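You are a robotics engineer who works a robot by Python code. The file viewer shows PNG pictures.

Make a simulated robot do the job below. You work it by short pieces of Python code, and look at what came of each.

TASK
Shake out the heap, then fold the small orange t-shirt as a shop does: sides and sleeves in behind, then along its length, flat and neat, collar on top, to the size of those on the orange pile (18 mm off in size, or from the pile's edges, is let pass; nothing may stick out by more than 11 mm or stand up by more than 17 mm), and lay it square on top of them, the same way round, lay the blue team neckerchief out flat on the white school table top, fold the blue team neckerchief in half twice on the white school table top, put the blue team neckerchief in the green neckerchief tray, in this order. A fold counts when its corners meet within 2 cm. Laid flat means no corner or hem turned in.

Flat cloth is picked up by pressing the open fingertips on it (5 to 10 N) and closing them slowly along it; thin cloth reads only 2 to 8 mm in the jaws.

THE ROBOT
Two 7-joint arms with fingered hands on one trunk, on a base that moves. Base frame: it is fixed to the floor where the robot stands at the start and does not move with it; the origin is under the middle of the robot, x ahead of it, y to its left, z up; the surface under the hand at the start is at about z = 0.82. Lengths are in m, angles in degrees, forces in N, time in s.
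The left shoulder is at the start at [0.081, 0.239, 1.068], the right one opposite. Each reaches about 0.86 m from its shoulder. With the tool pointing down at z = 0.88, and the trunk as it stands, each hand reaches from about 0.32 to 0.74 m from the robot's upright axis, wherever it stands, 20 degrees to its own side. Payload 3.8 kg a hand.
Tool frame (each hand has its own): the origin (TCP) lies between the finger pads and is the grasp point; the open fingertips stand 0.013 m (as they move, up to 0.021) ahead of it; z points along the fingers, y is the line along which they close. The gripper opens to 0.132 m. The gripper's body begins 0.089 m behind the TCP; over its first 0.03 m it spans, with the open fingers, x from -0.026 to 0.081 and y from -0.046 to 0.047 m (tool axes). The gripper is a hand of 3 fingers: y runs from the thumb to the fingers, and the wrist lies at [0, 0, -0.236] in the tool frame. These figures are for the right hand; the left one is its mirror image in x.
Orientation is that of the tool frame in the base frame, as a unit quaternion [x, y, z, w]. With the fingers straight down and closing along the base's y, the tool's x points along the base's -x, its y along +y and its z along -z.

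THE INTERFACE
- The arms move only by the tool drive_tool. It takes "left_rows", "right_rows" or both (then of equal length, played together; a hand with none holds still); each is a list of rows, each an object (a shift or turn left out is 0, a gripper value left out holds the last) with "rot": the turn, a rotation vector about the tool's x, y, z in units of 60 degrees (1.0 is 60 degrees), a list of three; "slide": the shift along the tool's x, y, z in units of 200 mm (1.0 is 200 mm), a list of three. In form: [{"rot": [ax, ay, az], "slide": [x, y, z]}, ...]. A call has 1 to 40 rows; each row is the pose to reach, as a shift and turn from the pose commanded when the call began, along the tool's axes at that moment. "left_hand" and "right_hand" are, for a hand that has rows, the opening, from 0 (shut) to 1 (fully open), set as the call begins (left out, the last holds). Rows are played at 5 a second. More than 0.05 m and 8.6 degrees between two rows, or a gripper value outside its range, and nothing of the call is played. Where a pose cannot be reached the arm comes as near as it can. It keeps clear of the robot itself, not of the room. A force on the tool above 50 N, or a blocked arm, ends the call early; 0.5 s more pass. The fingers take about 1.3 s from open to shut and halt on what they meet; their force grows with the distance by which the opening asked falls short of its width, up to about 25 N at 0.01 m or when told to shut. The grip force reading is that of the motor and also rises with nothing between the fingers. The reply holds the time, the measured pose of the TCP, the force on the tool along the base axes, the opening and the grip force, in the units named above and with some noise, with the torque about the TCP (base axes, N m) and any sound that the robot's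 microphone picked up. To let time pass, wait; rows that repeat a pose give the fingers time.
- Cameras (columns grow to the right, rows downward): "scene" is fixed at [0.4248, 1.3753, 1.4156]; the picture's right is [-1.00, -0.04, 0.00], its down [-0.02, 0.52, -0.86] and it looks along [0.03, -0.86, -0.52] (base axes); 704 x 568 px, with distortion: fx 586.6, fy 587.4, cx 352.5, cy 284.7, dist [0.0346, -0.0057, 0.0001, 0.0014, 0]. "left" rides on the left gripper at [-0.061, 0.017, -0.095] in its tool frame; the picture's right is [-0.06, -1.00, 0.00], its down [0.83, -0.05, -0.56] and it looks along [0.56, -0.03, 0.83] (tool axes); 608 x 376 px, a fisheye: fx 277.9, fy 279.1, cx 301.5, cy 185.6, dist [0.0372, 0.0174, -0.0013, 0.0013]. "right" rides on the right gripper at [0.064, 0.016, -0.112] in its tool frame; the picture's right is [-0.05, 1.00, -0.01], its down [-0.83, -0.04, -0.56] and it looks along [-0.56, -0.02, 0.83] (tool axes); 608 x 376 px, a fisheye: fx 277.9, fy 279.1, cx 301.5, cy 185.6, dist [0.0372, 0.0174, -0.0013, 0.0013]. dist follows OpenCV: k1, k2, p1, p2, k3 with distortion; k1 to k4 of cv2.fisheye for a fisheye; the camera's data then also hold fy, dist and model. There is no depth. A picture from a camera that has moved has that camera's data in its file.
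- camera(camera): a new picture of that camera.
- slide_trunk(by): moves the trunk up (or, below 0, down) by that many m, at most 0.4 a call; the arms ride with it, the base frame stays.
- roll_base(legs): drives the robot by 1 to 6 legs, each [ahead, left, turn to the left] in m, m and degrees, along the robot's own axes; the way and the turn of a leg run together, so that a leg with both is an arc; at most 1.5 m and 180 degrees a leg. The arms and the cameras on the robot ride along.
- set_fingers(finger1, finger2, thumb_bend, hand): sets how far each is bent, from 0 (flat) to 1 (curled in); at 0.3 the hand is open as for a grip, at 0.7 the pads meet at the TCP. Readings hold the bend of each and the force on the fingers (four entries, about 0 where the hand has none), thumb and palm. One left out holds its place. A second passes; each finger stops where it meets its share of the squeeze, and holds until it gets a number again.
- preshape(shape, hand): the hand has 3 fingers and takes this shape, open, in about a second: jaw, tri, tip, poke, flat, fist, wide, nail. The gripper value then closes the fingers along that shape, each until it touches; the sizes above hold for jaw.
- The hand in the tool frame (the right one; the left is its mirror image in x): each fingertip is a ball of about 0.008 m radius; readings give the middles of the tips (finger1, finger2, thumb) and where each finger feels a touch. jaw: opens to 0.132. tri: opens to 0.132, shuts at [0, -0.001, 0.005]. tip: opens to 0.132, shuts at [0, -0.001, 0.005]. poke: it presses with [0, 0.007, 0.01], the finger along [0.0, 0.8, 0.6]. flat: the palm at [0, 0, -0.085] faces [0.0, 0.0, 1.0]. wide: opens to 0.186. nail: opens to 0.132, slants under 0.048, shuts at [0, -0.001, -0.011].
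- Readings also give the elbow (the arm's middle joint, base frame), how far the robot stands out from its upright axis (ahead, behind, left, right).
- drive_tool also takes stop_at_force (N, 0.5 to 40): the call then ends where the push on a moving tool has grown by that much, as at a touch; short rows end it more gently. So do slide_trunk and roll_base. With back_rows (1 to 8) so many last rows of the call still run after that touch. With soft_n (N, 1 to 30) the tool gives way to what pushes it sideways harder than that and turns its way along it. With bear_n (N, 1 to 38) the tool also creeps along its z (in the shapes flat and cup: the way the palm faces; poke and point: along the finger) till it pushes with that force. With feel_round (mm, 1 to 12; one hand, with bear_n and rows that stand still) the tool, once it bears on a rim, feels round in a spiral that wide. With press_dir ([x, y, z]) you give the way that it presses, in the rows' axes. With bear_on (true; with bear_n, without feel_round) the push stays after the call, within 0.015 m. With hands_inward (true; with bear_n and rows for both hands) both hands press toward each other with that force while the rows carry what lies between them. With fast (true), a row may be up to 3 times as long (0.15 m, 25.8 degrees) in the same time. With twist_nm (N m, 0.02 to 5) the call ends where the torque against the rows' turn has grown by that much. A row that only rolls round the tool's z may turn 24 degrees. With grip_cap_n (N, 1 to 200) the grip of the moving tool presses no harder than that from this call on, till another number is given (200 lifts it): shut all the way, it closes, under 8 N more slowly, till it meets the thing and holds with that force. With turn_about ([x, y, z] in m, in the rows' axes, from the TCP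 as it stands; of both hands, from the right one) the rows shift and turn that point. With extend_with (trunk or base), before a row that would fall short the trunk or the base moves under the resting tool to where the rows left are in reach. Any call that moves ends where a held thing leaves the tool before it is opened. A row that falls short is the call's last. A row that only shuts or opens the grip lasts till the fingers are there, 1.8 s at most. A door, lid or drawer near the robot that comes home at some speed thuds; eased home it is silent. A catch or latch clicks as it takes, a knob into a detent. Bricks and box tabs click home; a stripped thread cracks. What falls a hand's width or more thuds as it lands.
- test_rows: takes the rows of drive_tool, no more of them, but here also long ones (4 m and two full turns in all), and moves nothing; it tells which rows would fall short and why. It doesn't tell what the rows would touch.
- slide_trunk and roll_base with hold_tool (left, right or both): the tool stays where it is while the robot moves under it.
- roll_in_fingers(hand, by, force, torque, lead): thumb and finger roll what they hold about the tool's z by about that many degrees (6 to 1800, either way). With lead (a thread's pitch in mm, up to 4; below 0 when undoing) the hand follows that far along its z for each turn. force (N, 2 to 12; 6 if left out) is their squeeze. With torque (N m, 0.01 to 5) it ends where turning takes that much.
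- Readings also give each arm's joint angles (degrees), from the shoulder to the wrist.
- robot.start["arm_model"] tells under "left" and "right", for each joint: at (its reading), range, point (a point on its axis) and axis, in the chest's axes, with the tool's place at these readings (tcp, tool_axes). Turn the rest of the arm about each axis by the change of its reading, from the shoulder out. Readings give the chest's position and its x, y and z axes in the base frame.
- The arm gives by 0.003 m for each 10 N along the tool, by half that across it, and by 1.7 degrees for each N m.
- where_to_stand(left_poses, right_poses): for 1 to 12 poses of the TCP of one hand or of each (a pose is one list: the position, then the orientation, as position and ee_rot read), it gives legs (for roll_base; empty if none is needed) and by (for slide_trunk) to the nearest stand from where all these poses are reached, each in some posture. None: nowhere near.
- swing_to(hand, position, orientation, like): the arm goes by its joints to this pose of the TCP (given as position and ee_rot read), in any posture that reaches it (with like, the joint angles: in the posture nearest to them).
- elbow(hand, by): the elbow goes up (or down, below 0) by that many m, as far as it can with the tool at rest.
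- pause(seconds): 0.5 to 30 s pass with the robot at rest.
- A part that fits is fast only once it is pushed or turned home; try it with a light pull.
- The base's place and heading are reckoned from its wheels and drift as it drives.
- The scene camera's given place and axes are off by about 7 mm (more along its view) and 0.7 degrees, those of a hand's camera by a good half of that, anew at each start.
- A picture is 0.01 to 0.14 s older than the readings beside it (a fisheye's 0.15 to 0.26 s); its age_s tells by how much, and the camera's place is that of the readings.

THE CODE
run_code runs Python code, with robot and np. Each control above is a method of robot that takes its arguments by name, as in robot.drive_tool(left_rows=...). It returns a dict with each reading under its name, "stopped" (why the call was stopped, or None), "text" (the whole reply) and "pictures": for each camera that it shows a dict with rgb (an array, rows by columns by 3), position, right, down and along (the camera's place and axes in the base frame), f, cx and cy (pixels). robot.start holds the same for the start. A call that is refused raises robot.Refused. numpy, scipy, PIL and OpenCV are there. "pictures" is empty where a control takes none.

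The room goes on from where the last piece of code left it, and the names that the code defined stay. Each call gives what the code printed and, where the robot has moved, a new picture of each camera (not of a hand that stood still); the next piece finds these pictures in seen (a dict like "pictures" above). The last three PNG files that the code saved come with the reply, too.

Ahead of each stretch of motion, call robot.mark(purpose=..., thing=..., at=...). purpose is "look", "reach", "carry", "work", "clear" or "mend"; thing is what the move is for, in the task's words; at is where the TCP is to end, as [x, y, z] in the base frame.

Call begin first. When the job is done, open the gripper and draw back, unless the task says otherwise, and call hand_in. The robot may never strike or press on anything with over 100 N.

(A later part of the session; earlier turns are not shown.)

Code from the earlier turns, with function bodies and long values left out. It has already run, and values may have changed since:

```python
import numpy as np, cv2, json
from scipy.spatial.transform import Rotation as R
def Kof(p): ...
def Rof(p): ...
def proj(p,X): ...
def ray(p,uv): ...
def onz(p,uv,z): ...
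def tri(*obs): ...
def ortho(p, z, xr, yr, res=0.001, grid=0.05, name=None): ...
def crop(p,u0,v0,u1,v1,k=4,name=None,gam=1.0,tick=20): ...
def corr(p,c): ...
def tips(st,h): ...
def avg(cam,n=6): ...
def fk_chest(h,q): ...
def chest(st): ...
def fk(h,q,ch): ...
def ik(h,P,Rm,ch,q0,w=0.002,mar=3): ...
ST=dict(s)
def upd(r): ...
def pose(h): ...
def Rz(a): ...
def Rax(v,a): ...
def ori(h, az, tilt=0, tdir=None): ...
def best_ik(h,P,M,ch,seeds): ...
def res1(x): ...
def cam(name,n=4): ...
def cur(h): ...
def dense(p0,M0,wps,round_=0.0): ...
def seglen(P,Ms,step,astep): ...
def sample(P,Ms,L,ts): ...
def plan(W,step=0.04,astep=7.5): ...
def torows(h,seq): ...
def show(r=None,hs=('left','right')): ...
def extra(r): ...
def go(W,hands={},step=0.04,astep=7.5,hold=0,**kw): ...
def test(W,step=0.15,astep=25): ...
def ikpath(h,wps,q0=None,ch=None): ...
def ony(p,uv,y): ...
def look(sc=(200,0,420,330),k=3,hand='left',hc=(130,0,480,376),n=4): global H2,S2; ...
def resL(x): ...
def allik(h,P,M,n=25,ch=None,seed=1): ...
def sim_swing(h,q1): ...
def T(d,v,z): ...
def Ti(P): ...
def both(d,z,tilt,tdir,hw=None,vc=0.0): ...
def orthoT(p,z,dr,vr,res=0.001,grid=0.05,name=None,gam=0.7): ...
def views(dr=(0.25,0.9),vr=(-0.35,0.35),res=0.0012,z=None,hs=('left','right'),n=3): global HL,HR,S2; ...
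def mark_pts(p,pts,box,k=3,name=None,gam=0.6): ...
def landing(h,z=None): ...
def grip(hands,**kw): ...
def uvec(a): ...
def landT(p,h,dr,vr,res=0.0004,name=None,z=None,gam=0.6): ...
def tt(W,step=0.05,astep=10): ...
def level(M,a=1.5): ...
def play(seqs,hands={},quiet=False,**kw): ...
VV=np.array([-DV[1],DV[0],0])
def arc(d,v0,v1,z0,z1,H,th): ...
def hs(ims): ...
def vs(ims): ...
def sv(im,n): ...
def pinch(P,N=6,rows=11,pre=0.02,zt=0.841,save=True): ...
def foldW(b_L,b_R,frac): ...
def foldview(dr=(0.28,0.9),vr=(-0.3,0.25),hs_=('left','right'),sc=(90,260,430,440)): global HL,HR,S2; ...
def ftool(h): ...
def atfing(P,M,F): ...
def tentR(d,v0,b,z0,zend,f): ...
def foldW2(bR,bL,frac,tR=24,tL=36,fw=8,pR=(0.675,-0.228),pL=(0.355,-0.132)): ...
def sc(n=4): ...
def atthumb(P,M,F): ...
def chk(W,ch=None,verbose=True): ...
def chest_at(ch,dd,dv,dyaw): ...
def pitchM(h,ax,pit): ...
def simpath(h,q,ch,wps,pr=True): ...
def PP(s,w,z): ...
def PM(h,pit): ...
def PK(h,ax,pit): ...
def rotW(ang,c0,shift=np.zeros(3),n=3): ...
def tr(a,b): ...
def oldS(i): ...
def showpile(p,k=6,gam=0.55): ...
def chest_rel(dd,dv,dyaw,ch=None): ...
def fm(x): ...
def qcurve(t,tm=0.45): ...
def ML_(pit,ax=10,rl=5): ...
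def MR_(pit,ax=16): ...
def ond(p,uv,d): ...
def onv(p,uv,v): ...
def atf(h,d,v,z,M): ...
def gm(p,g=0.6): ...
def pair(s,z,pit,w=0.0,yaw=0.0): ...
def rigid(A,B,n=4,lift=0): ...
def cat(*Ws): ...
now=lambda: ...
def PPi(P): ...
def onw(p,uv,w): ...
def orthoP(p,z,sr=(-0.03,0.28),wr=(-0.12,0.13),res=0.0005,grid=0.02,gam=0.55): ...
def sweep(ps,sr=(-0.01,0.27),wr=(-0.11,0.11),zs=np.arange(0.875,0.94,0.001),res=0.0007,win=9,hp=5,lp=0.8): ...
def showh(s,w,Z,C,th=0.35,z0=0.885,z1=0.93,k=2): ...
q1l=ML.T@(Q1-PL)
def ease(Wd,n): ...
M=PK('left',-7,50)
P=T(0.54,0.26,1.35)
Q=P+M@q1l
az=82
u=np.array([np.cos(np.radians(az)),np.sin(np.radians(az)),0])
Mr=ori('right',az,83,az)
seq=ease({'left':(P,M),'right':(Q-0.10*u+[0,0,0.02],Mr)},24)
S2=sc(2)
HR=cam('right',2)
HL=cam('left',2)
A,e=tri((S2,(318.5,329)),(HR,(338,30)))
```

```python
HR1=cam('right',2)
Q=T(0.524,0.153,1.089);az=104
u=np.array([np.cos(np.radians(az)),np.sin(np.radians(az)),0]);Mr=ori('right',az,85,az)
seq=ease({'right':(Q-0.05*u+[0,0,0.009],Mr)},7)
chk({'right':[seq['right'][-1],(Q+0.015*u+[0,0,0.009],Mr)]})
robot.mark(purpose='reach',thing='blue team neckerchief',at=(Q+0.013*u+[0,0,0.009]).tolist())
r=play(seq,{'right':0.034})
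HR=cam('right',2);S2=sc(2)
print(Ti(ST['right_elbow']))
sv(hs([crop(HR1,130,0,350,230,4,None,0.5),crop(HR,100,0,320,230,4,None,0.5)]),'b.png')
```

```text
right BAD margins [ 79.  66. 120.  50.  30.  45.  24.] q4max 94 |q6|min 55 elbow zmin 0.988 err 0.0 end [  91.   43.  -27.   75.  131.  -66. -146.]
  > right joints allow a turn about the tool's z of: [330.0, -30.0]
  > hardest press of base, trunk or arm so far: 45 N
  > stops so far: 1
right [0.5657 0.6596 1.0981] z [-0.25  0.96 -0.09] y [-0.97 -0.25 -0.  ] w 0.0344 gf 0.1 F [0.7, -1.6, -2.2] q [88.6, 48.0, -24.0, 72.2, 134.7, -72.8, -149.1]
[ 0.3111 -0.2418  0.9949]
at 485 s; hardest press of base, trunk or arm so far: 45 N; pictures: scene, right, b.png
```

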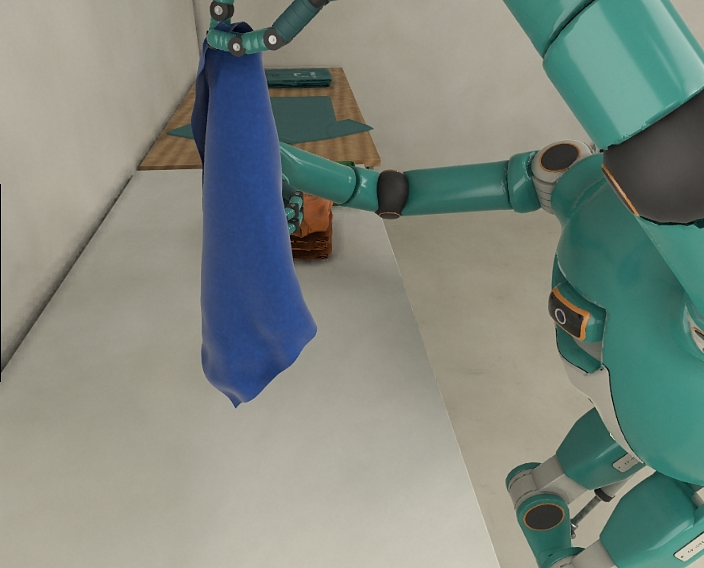

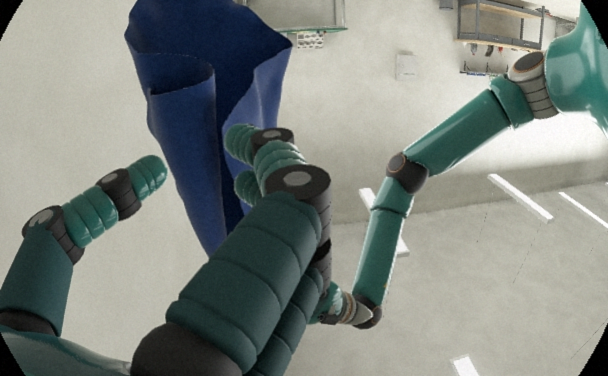

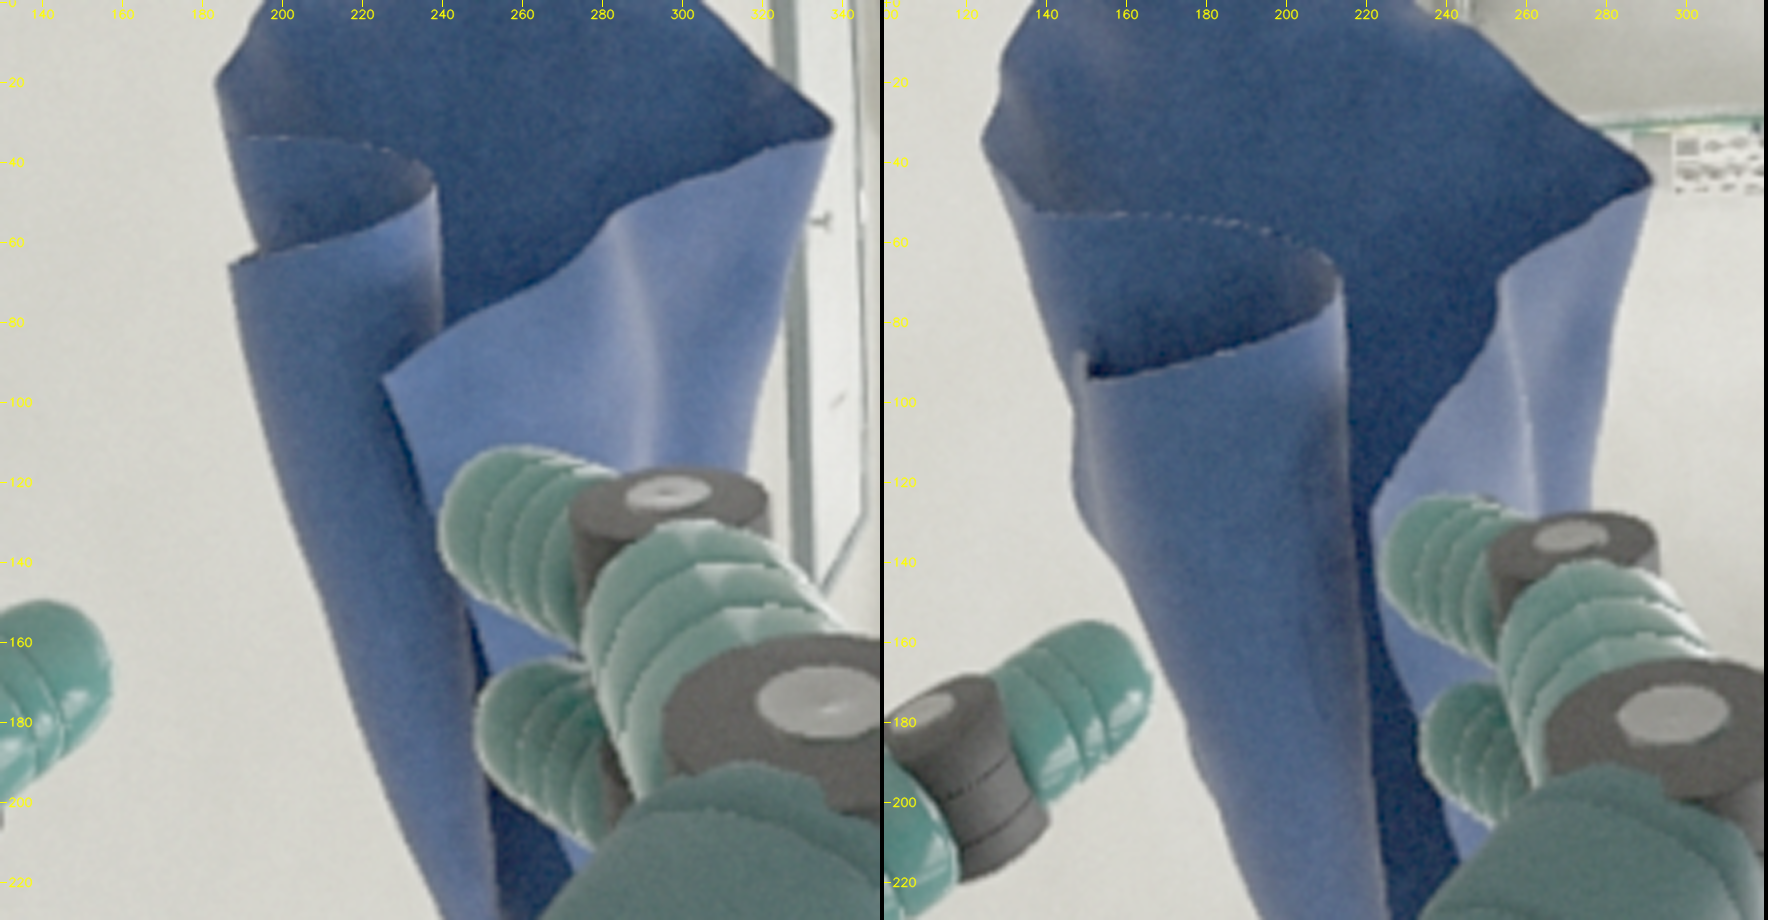

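```python
pR,MR=pose('right')
for nm,a,b in (('Q1',(225,94),(222,126)),('Q1b',(225,94),(223,121)),('fold',(238,46),(214,70)),('Q2',(187,66),(149,88)),('kink',(283,52),(253,68)),('sh',(338,31),(292,45))):
    X,e=tri((HR1,a),(HR,b));print(nm,Ti(X).round(3),e,'tool',(MR.T@(X-pR)).round(4),round(np.linalg.norm(X-pose('left')[0]),3))
print(ST['right_fingertips'],[np.round(proj(HR,t)) for t in tips(ST,'right')])
HR=cam('right',3)
crop(HR,180,60,290,210,8,'b.png',0.45,10)
```

```text
Q1 [0.515 0.139 1.089] [0.0007, 0.0007] tool [0.0061 0.0098 0.0373] 0.29
Q1b [0.514 0.139 1.087] [0.0007, 0.0007] tool [0.0075 0.0104 0.0375] 0.291
fold [0.521 0.176 1.058] [0.0022, 0.0022] tool [ 0.0335 -0.0008  0.0759] 0.305
Q2 [0.567 0.17  1.065] [0.0008, 0.0008] tool [ 0.0278 -0.0455  0.0639] 0.301
kink [0.498 0.215 1.064] [0.0005, 0.0005] tool [0.0234 0.0173 0.1172] 0.293
sh [0.459 0.281 1.046] [0.0027, 0.0027] tool [0.0346 0.0477 0.189 ] 0.315
[[0.0124, 0.0239, 0.0048], [-0.0122, 0.0241, 0.0047], [-0.0001, -0.0262, 0.0039]] [array([[232., 136.]]), array([[242., 183.]]), array([[143., 169.]])]
at 485 s; hardest press of base, trunk or arm so far: 45 N; pictures: b.png
```

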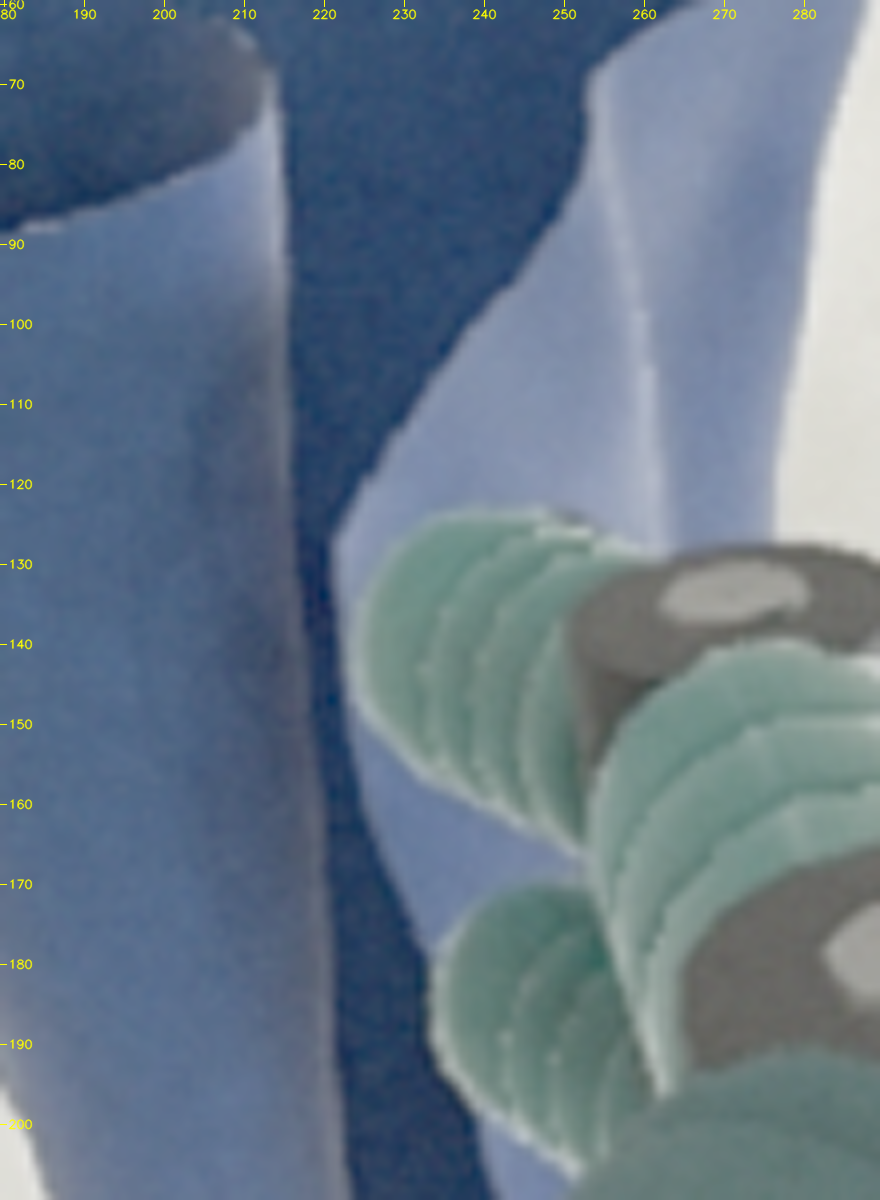

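```python
tg=pR+MR@np.array([-0.002,0.009,0.049])
robot.mark(purpose='reach',thing='blue team neckerchief',at=tg.tolist())
r=play({'right':[(pR+MR@np.array(o),MR) for o in ([-0.001,0.007,0.012],[-0.002,0.009,0.028],[-0.002,0.009,0.042],[-0.002,0.009,0.049])]})
HR=cam('right',2);HL=cam('left',2)
sv(hs([crop(HR,110,50,290,230,5,None,0.45,10),crop(HL,100,100,280,280,5,None,0.5,10)]),'b.png')
```

```text
> right joints allow a turn about the tool's z of: [330.0, -30.0]
  > hardest press of base, trunk or arm so far: 45 N
  > stops so far: 1
right [0.5453 0.7048 1.0964] z [-0.24  0.97 -0.09] y [-0.97 -0.24 -0.  ] w 0.0344 gf 0.0 F [0.7, -1.6, -2.4] q [88.8, 45.1, -26.4, 77.5, 131.6, -66.1, -145.9]
at 486 s; hardest press of base, trunk or arm so far: 45 N; pictures: scene, right, b.png
```

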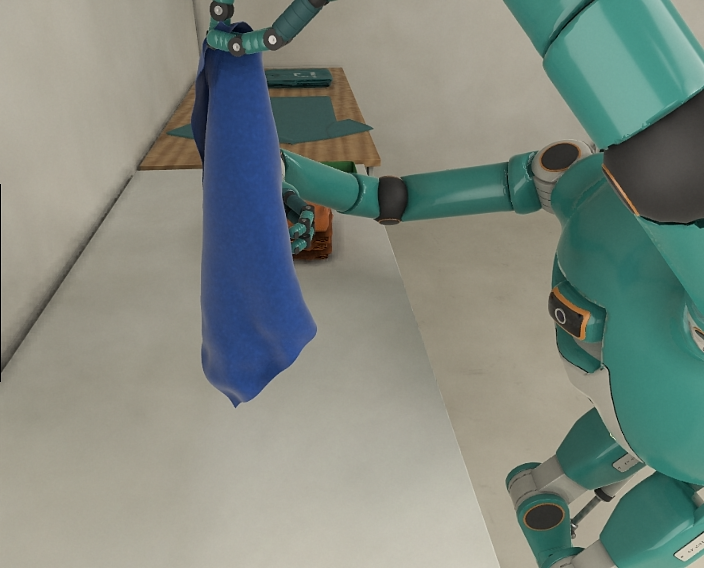

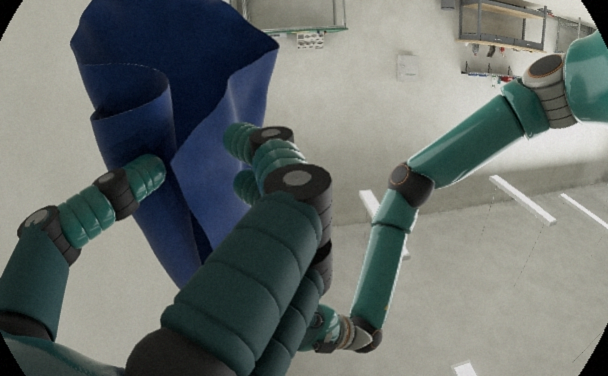

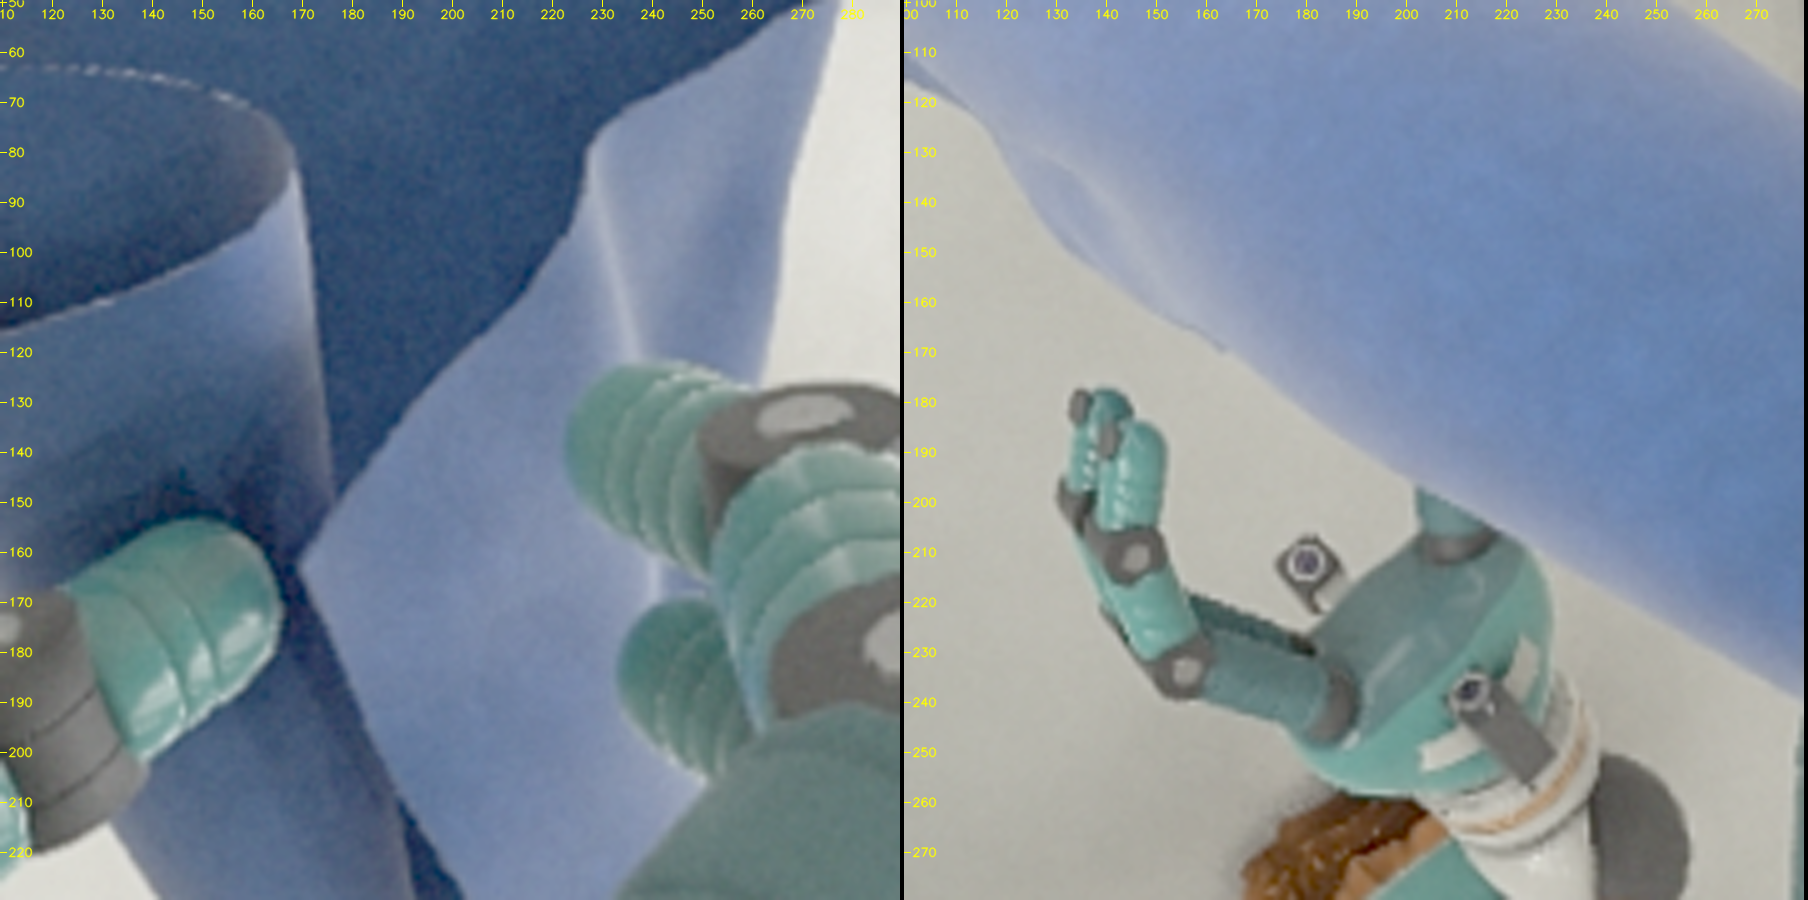

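```python
pR2,MR2=pose('right')
X,e=tri((HR,(170,163)),(HL,(164.5,169.5)));print(Ti(X).round(3),e,'tool',(MR2.T@(X-pR2)).round(4))
X,e=tri((HR,(170,163)),(HR1,(225,94)));print(Ti(X).round(3),e,'tool',(MR2.T@(X-pR2)).round(4), proj(HL,X))
print([np.round(proj(HL,t)) for t in tips(ST,'right')])
for z in (-0.02,-0.01,0,0.01,0.02):
    o=HR['position'];dv=ray(HR,(170,163))[0];ol=MR2.T@(o-pR2);dl=MR2.T@dv;t=(z-ol[2])/dl[2];X=o+t*dv
    print(z,(ol+t*dl).round(4),np.round(proj(HL,X)),np.round(proj(HR1,X)))
```

```text
[0.522 0.157 1.094] [0.0014, 0.0014] tool [ 0.0021 -0.0081  0.0054]
[0.516 0.141 1.088] [0.0002, 0.0002] tool [ 0.009  -0.0002 -0.0097] [[165.3194 180.7156]]
[array([[143., 185.]]), array([[150., 193.]]), array([[178., 161.]])]
-0.02 [ 0.0141  0.0058 -0.02  ] [[165. 188.]] [[221.  90.]]
-0.01 [ 0.009  -0.0002 -0.01  ] [[165. 181.]] [[224.  94.]]
0 [ 0.0039 -0.0063  0.    ] [[166. 173.]] [[227.  98.]]
0.01 [-0.0012 -0.0123  0.01  ] [[167. 165.]] [[230. 101.]]
0.02 [-0.0063 -0.0183  0.02  ] [[168. 157.]] [[232. 104.]]
at 486 s; hardest press of base, trunk or arm so far: 45 N; pictures: none, as the robot has not moved
```

```python
tg=pR2+MR2@np.array([-0.001,0.005,0.007])
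robot.mark(purpose='reach',thing='blue team neckerchief',at=tg.tolist())
r=play({'right':[(tg,MR2)]*2},quiet=True)
a=crop(cam('right',2),110,80,290,240,5,None,0.45,10)
r=grip({'right':0},grip_cap_n=20)
if ST['right_gripper_width']>0.002 or ST['right_finger_force']<10: r=grip({'right':0},grip_cap_n=20)
HR=cam('right',2);HL=cam('left',2)
sv(hs([a,crop(HR,110,80,290,240,5,None,0.45,10)]),'b.png')
```

```text
> right joints allow a turn about the tool's z of: [330.0, -30.0]
  > hardest press of base, trunk or arm so far: 45 N
  > stops so far: 1
  > right joints allow a turn about the tool's z of: [330.0, -30.0]
  > hardest press of base, trunk or arm so far: 45 N
  > stops so far: 1
right [0.5386 0.7099 1.0962] z [-0.24  0.97 -0.09] y [-0.97 -0.24 -0.  ] w 0.0 gf 20.2 F [1.0, -1.6, -1.9] q [88.5, 45.0, -26.5, 79.3, 131.0, -64.9, -144.8]
at 489 s; hardest press of base, trunk or arm so far: 45 N; pictures: scene, right, b.png
```

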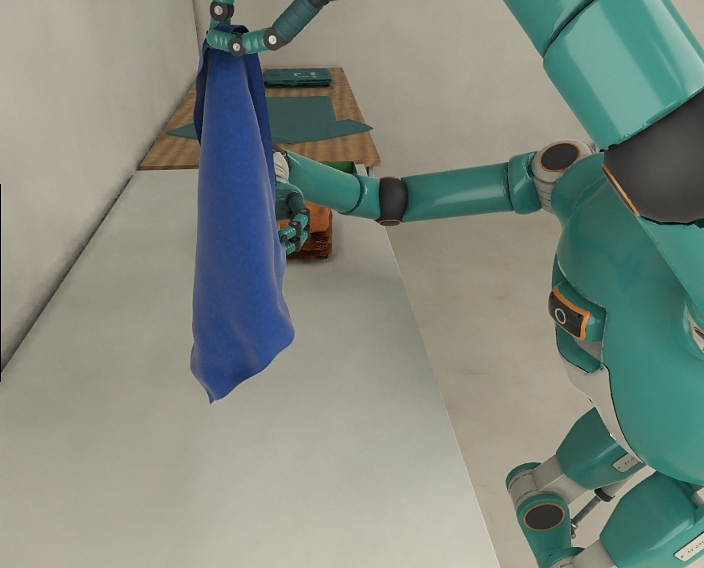

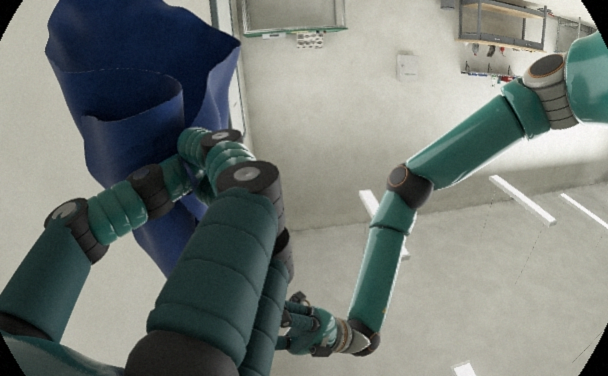

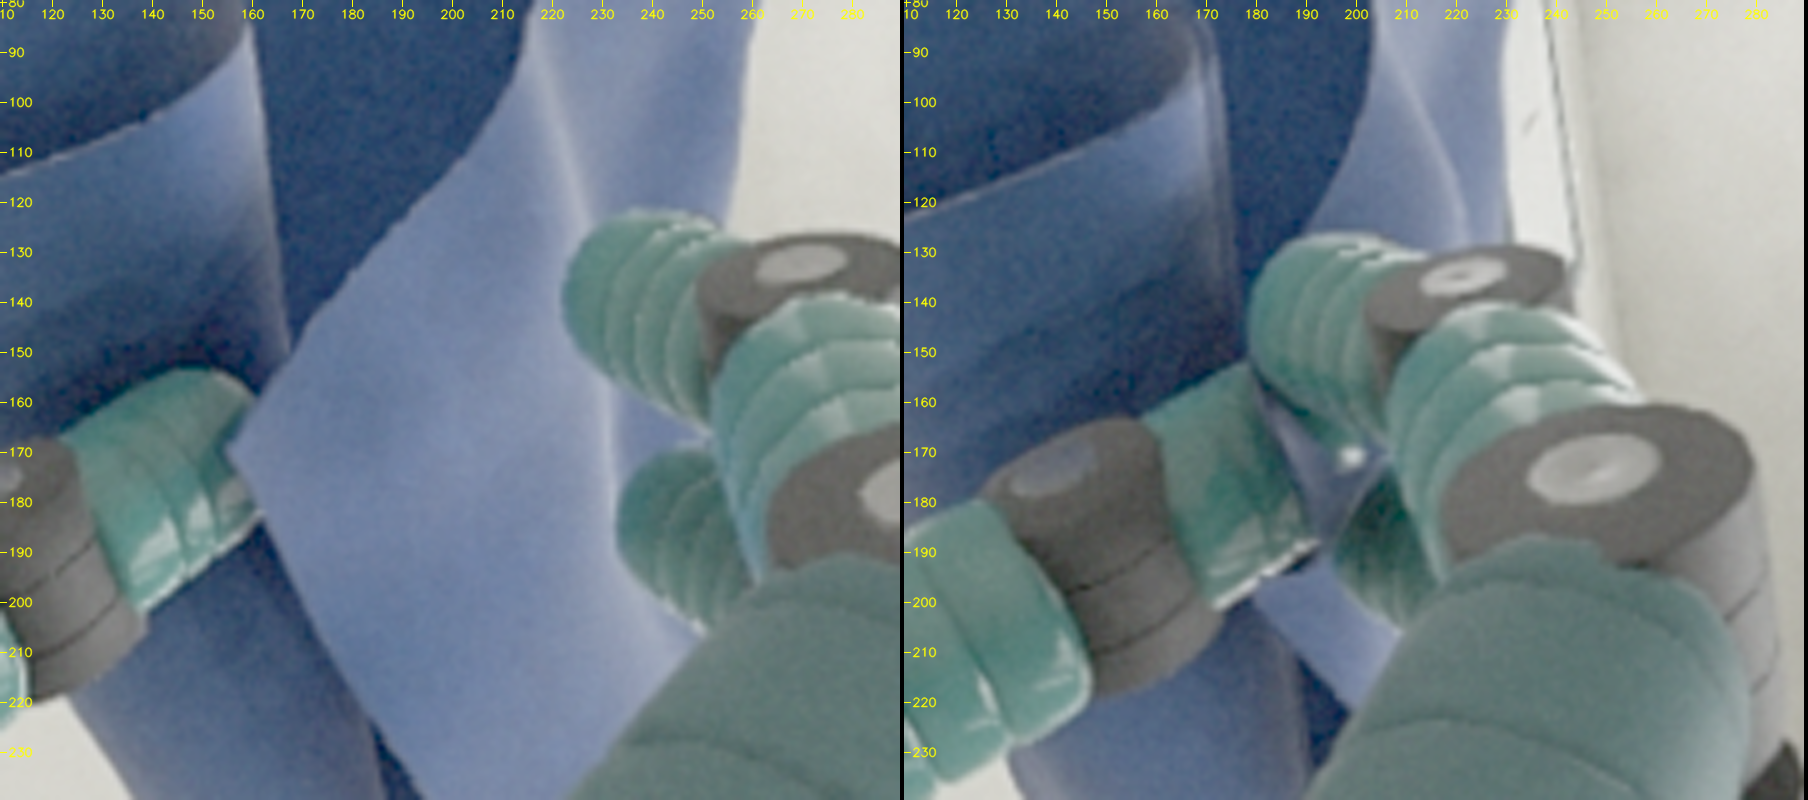

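```python
A=now();dist=np.linalg.norm(A['left'][0]-A['right'][0]);print(dist,Ti(A['left'][0]),Ti(A['right'][0]))
def swing2(A,B,n):
    ca=(A['left'][0]+A['right'][0])/2;cb=(B['left'][0]+B['right'][0])/2
    ea=A['left'][0]-A['right'][0];eb=B['left'][0]-B['right'][0];la,lb=np.linalg.norm(ea),np.linalg.norm(eb)
    ax=np.cross(ea/la,eb/lb);an=np.arctan2(np.linalg.norm(ax),ea@eb/la/lb);ax=ax/(np.linalg.norm(ax)+1e-9)
    o={'left':[],'right':[]}
    for k in range(1,n+1):
        f=0.5-0.5*np.cos(np.pi*k/n);e=R.from_rotvec(ax*an*f).apply(ea/la)*(la+(lb-la)*f);c=ca+(cb-ca)*f
        for h,s in (('left',1),('right',-1)):
            rv=R.from_matrix(B[h][1]@A[h][1].T).as_rotvec()
            o[h].append((c+s*e/2,R.from_rotvec(rv*f).as_matrix()@A[h][1]))
    return o
B={'left':(T(0.68,0.262,1.21),PK('left',7,45)),'right':(T(0.68,-0.002,1.21),PK('right',7,45))}
seq=swing2(A,B,20)
chk({h:s[3::4] for h,s in seq.items()})
chk({'left':[B['left'],(T(0.6,0.262,1.1),PK('left',7,40)),(T(0.45,0.262,0.93),PK('left',7,20)),(T(0.34,0.262,0.85),PK('left',7,5))],
'right':[B['right'],(T(0.6,0,1.1),PK('right',7,40)),(T(0.45,0,0.93),PK('right',7,20)),(T(0.34,0,0.85),PK('right',7,5))]})
```

```text
0.27603291470402586 [0.5404 0.2602 1.3502] [0.5087 0.1569 1.0962]
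left ok margins [ 14.  68.  67.  49.  66.  28. 134.] q4max 68 |q6|min 78 elbow zmin 1.250 err 0.0 end [144.  45. -80.  51. -98.  78.  38.]
right ok margins [33. 70. 83. 54. 38. 29. 30.] q4max 79 |q6|min 67 elbow zmin 1.019 err 0.0 end [ 137.   47.  -64.   56.   69.  -86. -142.]
left ok margins [15. 68. 58. 14. 65. 28. 84.] q4max 130 |q6|min 76 elbow zmin 1.151 err 0.0 end [121.  67. -89. 130. -89.  76.  88.]
right ok margins [33. 71. 77. 13. 38. 24. 30.] q4max 131 |q6|min 67 elbow zmin 1.022 err 0.0 end [105.  67. -70. 131.  88. -88. -90.]
at 494 s; hardest press of base, trunk or arm so far: 45 N; pictures: scene
```

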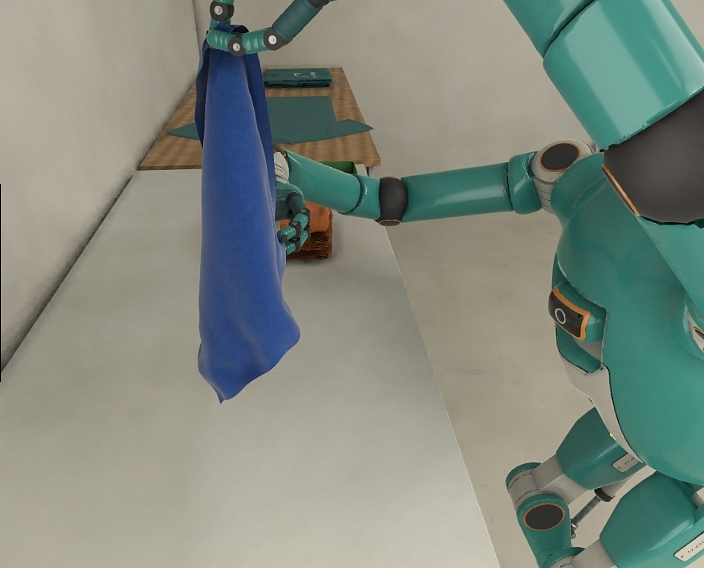

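```python
robot.mark(purpose='carry',thing='blue team neckerchief',at=B['right'][0].tolist())
r=play(seq)
upd(robot.pause(seconds=2))
S2=sc(2);HR=cam('right',2);HL=cam('left',2)
sv(hs([crop(HL,0,0,608,376,1,None,0.6,40),crop(HR,0,0,608,376,1,None,0.6,40)]),'b.png')
crop(S2,0,60,350,420,3,'a.png',0.7)
```

```text
> left joints allow a turn about the tool's z of: [210.0, -130.0]
  > right joints allow a turn about the tool's z of: [360.0, -30.0]
  > hardest press of base, trunk or arm so far: 45 N
  > stops so far: 1
left [0.6958 0.8362 1.2095] z [ 0.7   0.09 -0.7 ] y [-0.7  -0.08 -0.71] w 0.0 gf 19.9 F [-0.2, 0.1, -0.1] q [144.0, 45.2, -79.3, 51.5, -98.7, 78.0, 37.4]
right [0.7284 0.5729 1.2102] z [ 0.7   0.08 -0.71] y [-0.7  -0.09 -0.71] w 0.0 gf 20.1 F [-1.0, 2.2, -0.7] q [137.6, 47.4, -64.8, 55.3, 69.6, -85.6, -142.1]
at 501 s; hardest press of base, trunk or arm so far: 45 N; pictures: scene, right, left, b.png, a.png
```

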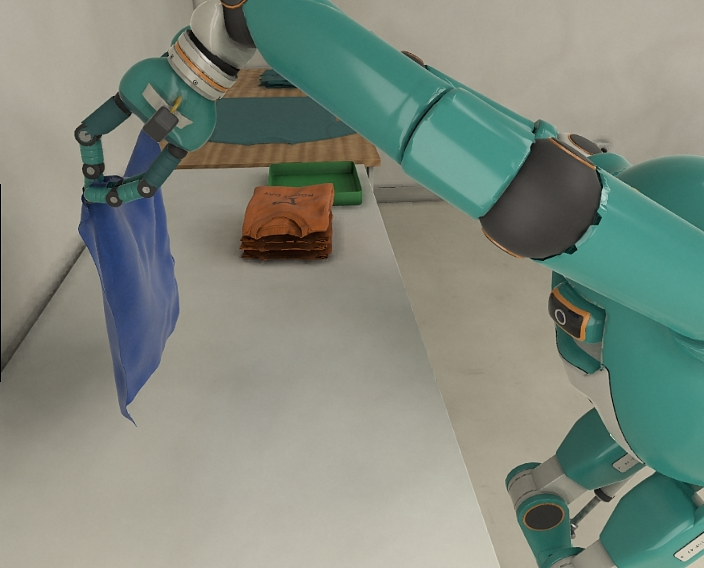

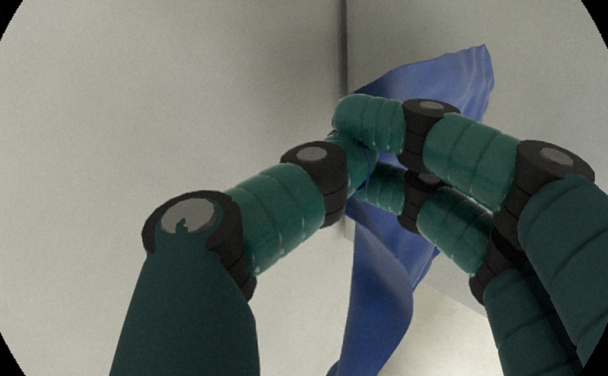

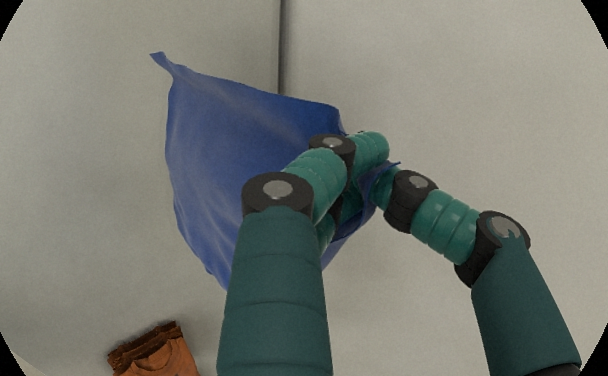

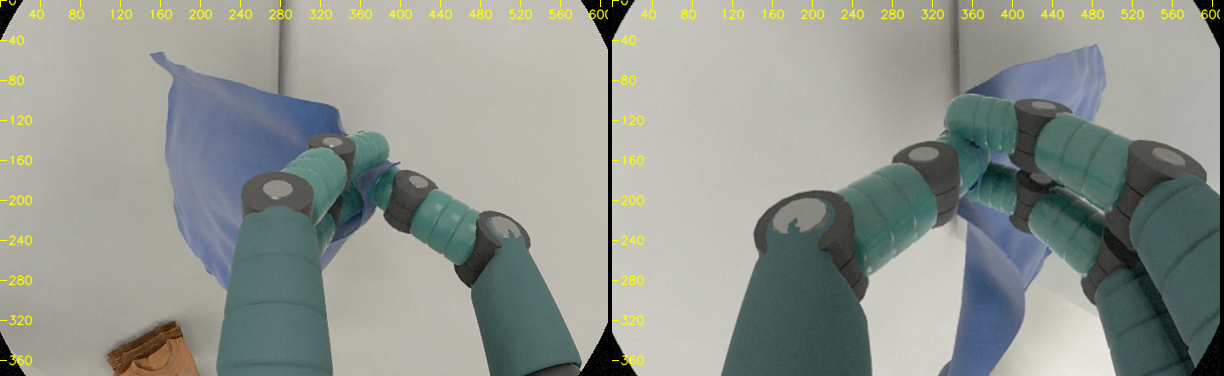

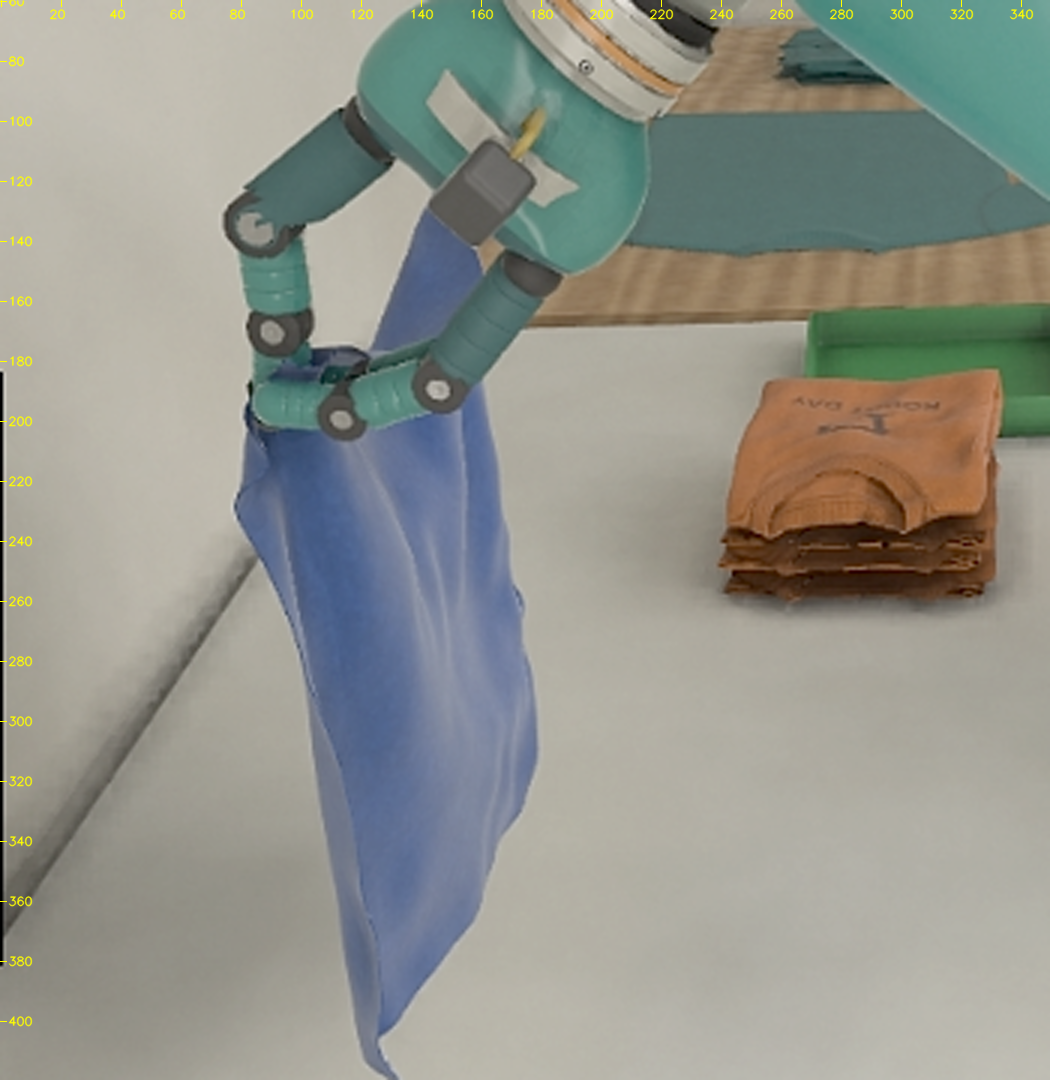

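```python
S2=sc(2);HR=cam('right',2);HL=cam('left',2)
sv(hs([crop(S2,90,270,210,440,5,None,0.7,10),crop(HL,130,30,230,200,5,None,0.6,10),crop(HR,420,20,520,190,5,None,0.5,10)]),'a.png')
X,e=tri((S2,(136,426)),(HL,(150,54)));print(Ti(X),e)
for z in (0.88,0.9,0.92): 
    X=onz(HR,(484,45),z);X=np.ravel(X);print(Ti(X),proj(S2,X))
```

```text
[0.6891 0.2879 0.9197] [0.0011, 0.0011]
[ 0.7044 -0.0213  0.88  ] [[173.4407 314.5657]]
[ 0.7007 -0.0225  0.9   ] [[173.9897 304.0233]]
[ 0.697  -0.0237  0.92  ] [[174.545  293.2945]]
at 501 s; hardest press of base, trunk or arm so far: 45 N; pictures: a.png
```

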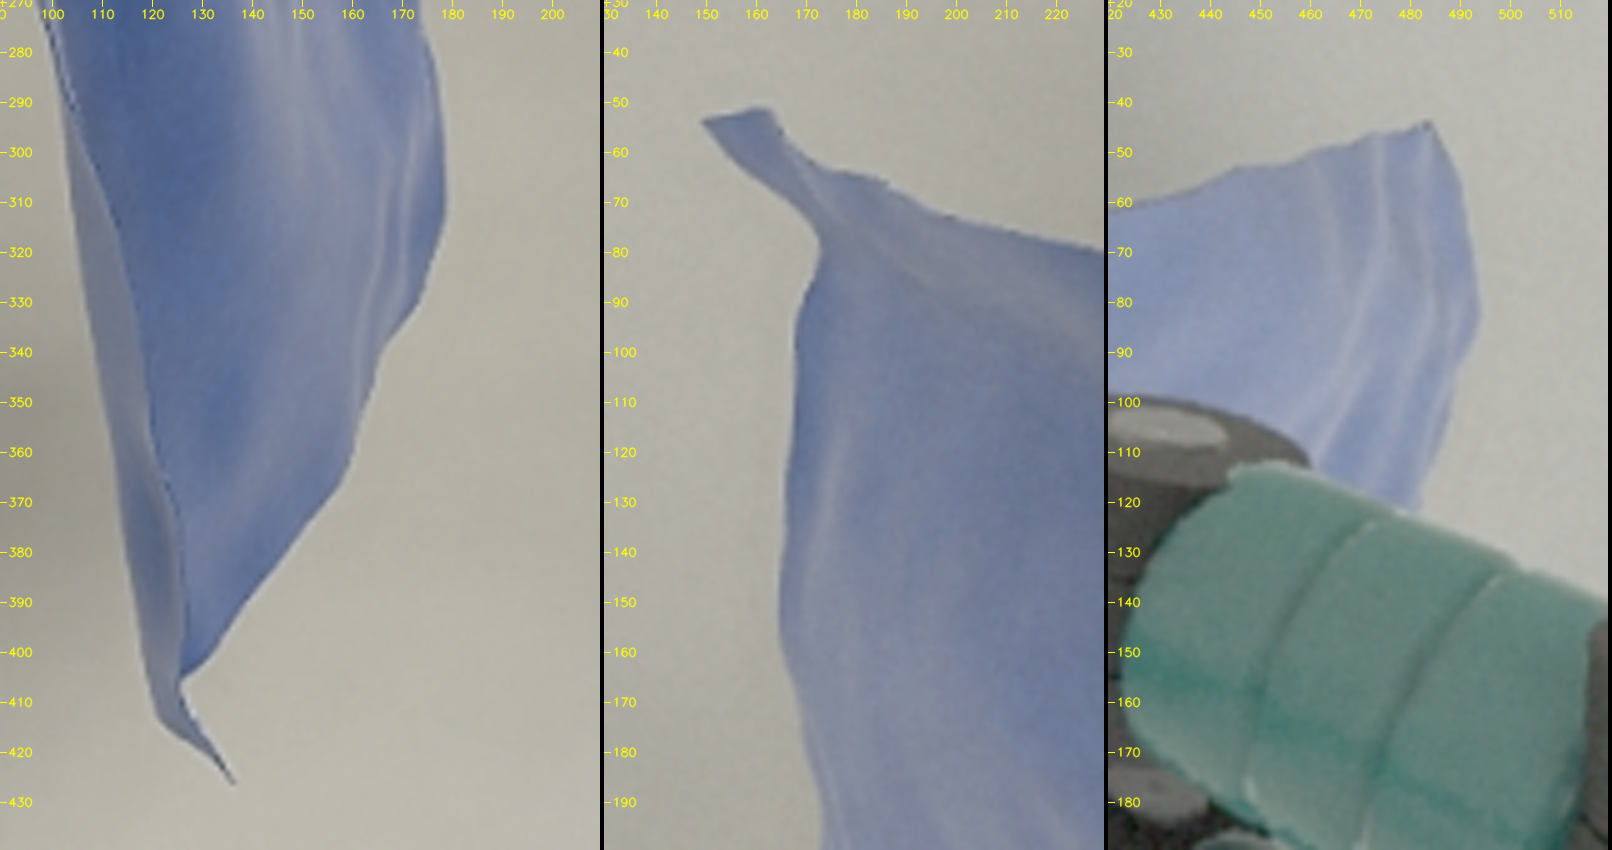

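```python
rows=[(0.70,1.19,49),(0.725,1.165,53),(0.735,1.15,55),(0.70,1.135,52),(0.64,1.10,46),(0.58,1.055,40),(0.53,1.005,33),(0.485,0.96,26),(0.445,0.92,20),(0.41,0.89,15),(0.38,0.872,11),(0.358,0.862,8),(0.345,0.858,7)]
seq={'left':[],'right':[]}
for i,(d,z,p) in enumerate(rows):
    w=0.132+0.005*min(1,i/4)
    seq['left'].append((T(d,0.13+w,z),PK('left',7,p)));seq['right'].append((T(d,0.13-w,z),PK('right',7,p)))
if chk(seq):
    robot.mark(purpose='carry',thing='blue team neckerchief',at=seq['right'][-1][0].tolist())
    r=play(seq,fast=True)
    S2=sc(3);HR=cam('right',2);HL=cam('left',2)
    crop(S2,100,260,460,500,4,'a.png',0.7)
    orthoT(S2,0.826,(0.25,0.75),(-0.1,0.36),0.0006,0.05,'b.png')
```

```text
left ok margins [30. 69. 59. 14. 55. 37. 84.] q4max 130 |q6|min 63 elbow zmin 1.154 err 0.0 end [122.  68. -88. 130. -89.  77.  88.]
right ok margins [37. 72. 78. 11. 76. 26. 34.] q4max 133 |q6|min 71 elbow zmin 1.100 err 0.0 end [106.  69. -69. 133.  88. -88. -91.]
  > left joints allow a turn about the tool's z of: [260.0, -80.0]
  > right joints allow a turn about the tool's z of: [260.0, -80.0]
  > hardest press of base, trunk or arm so far: 45 N
  > stops so far: 1
left [0.3604 0.7979 0.859 ] z [ 0.11  0.02 -0.99] y [-0.99 -0.12 -0.11] w 0.0 gf 19.5 F [0.2, 0.1, 0.5] q [122.5, 67.8, -88.5, 130.3, -88.7, 76.8, 88.2]
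right [0.396  0.5284 0.8554] z [ 0.13  0.02 -0.99] y [-0.99 -0.12 -0.13] w 0.0 gf 19.7 F [0.3, 2.9, 0.3] q [104.6, 68.4, -68.5, 132.6, 86.4, -88.6, -90.0]
at 504 s; hardest press of base, trunk or arm so far: 45 N; pictures: scene, right, left, a.png, b.png
```

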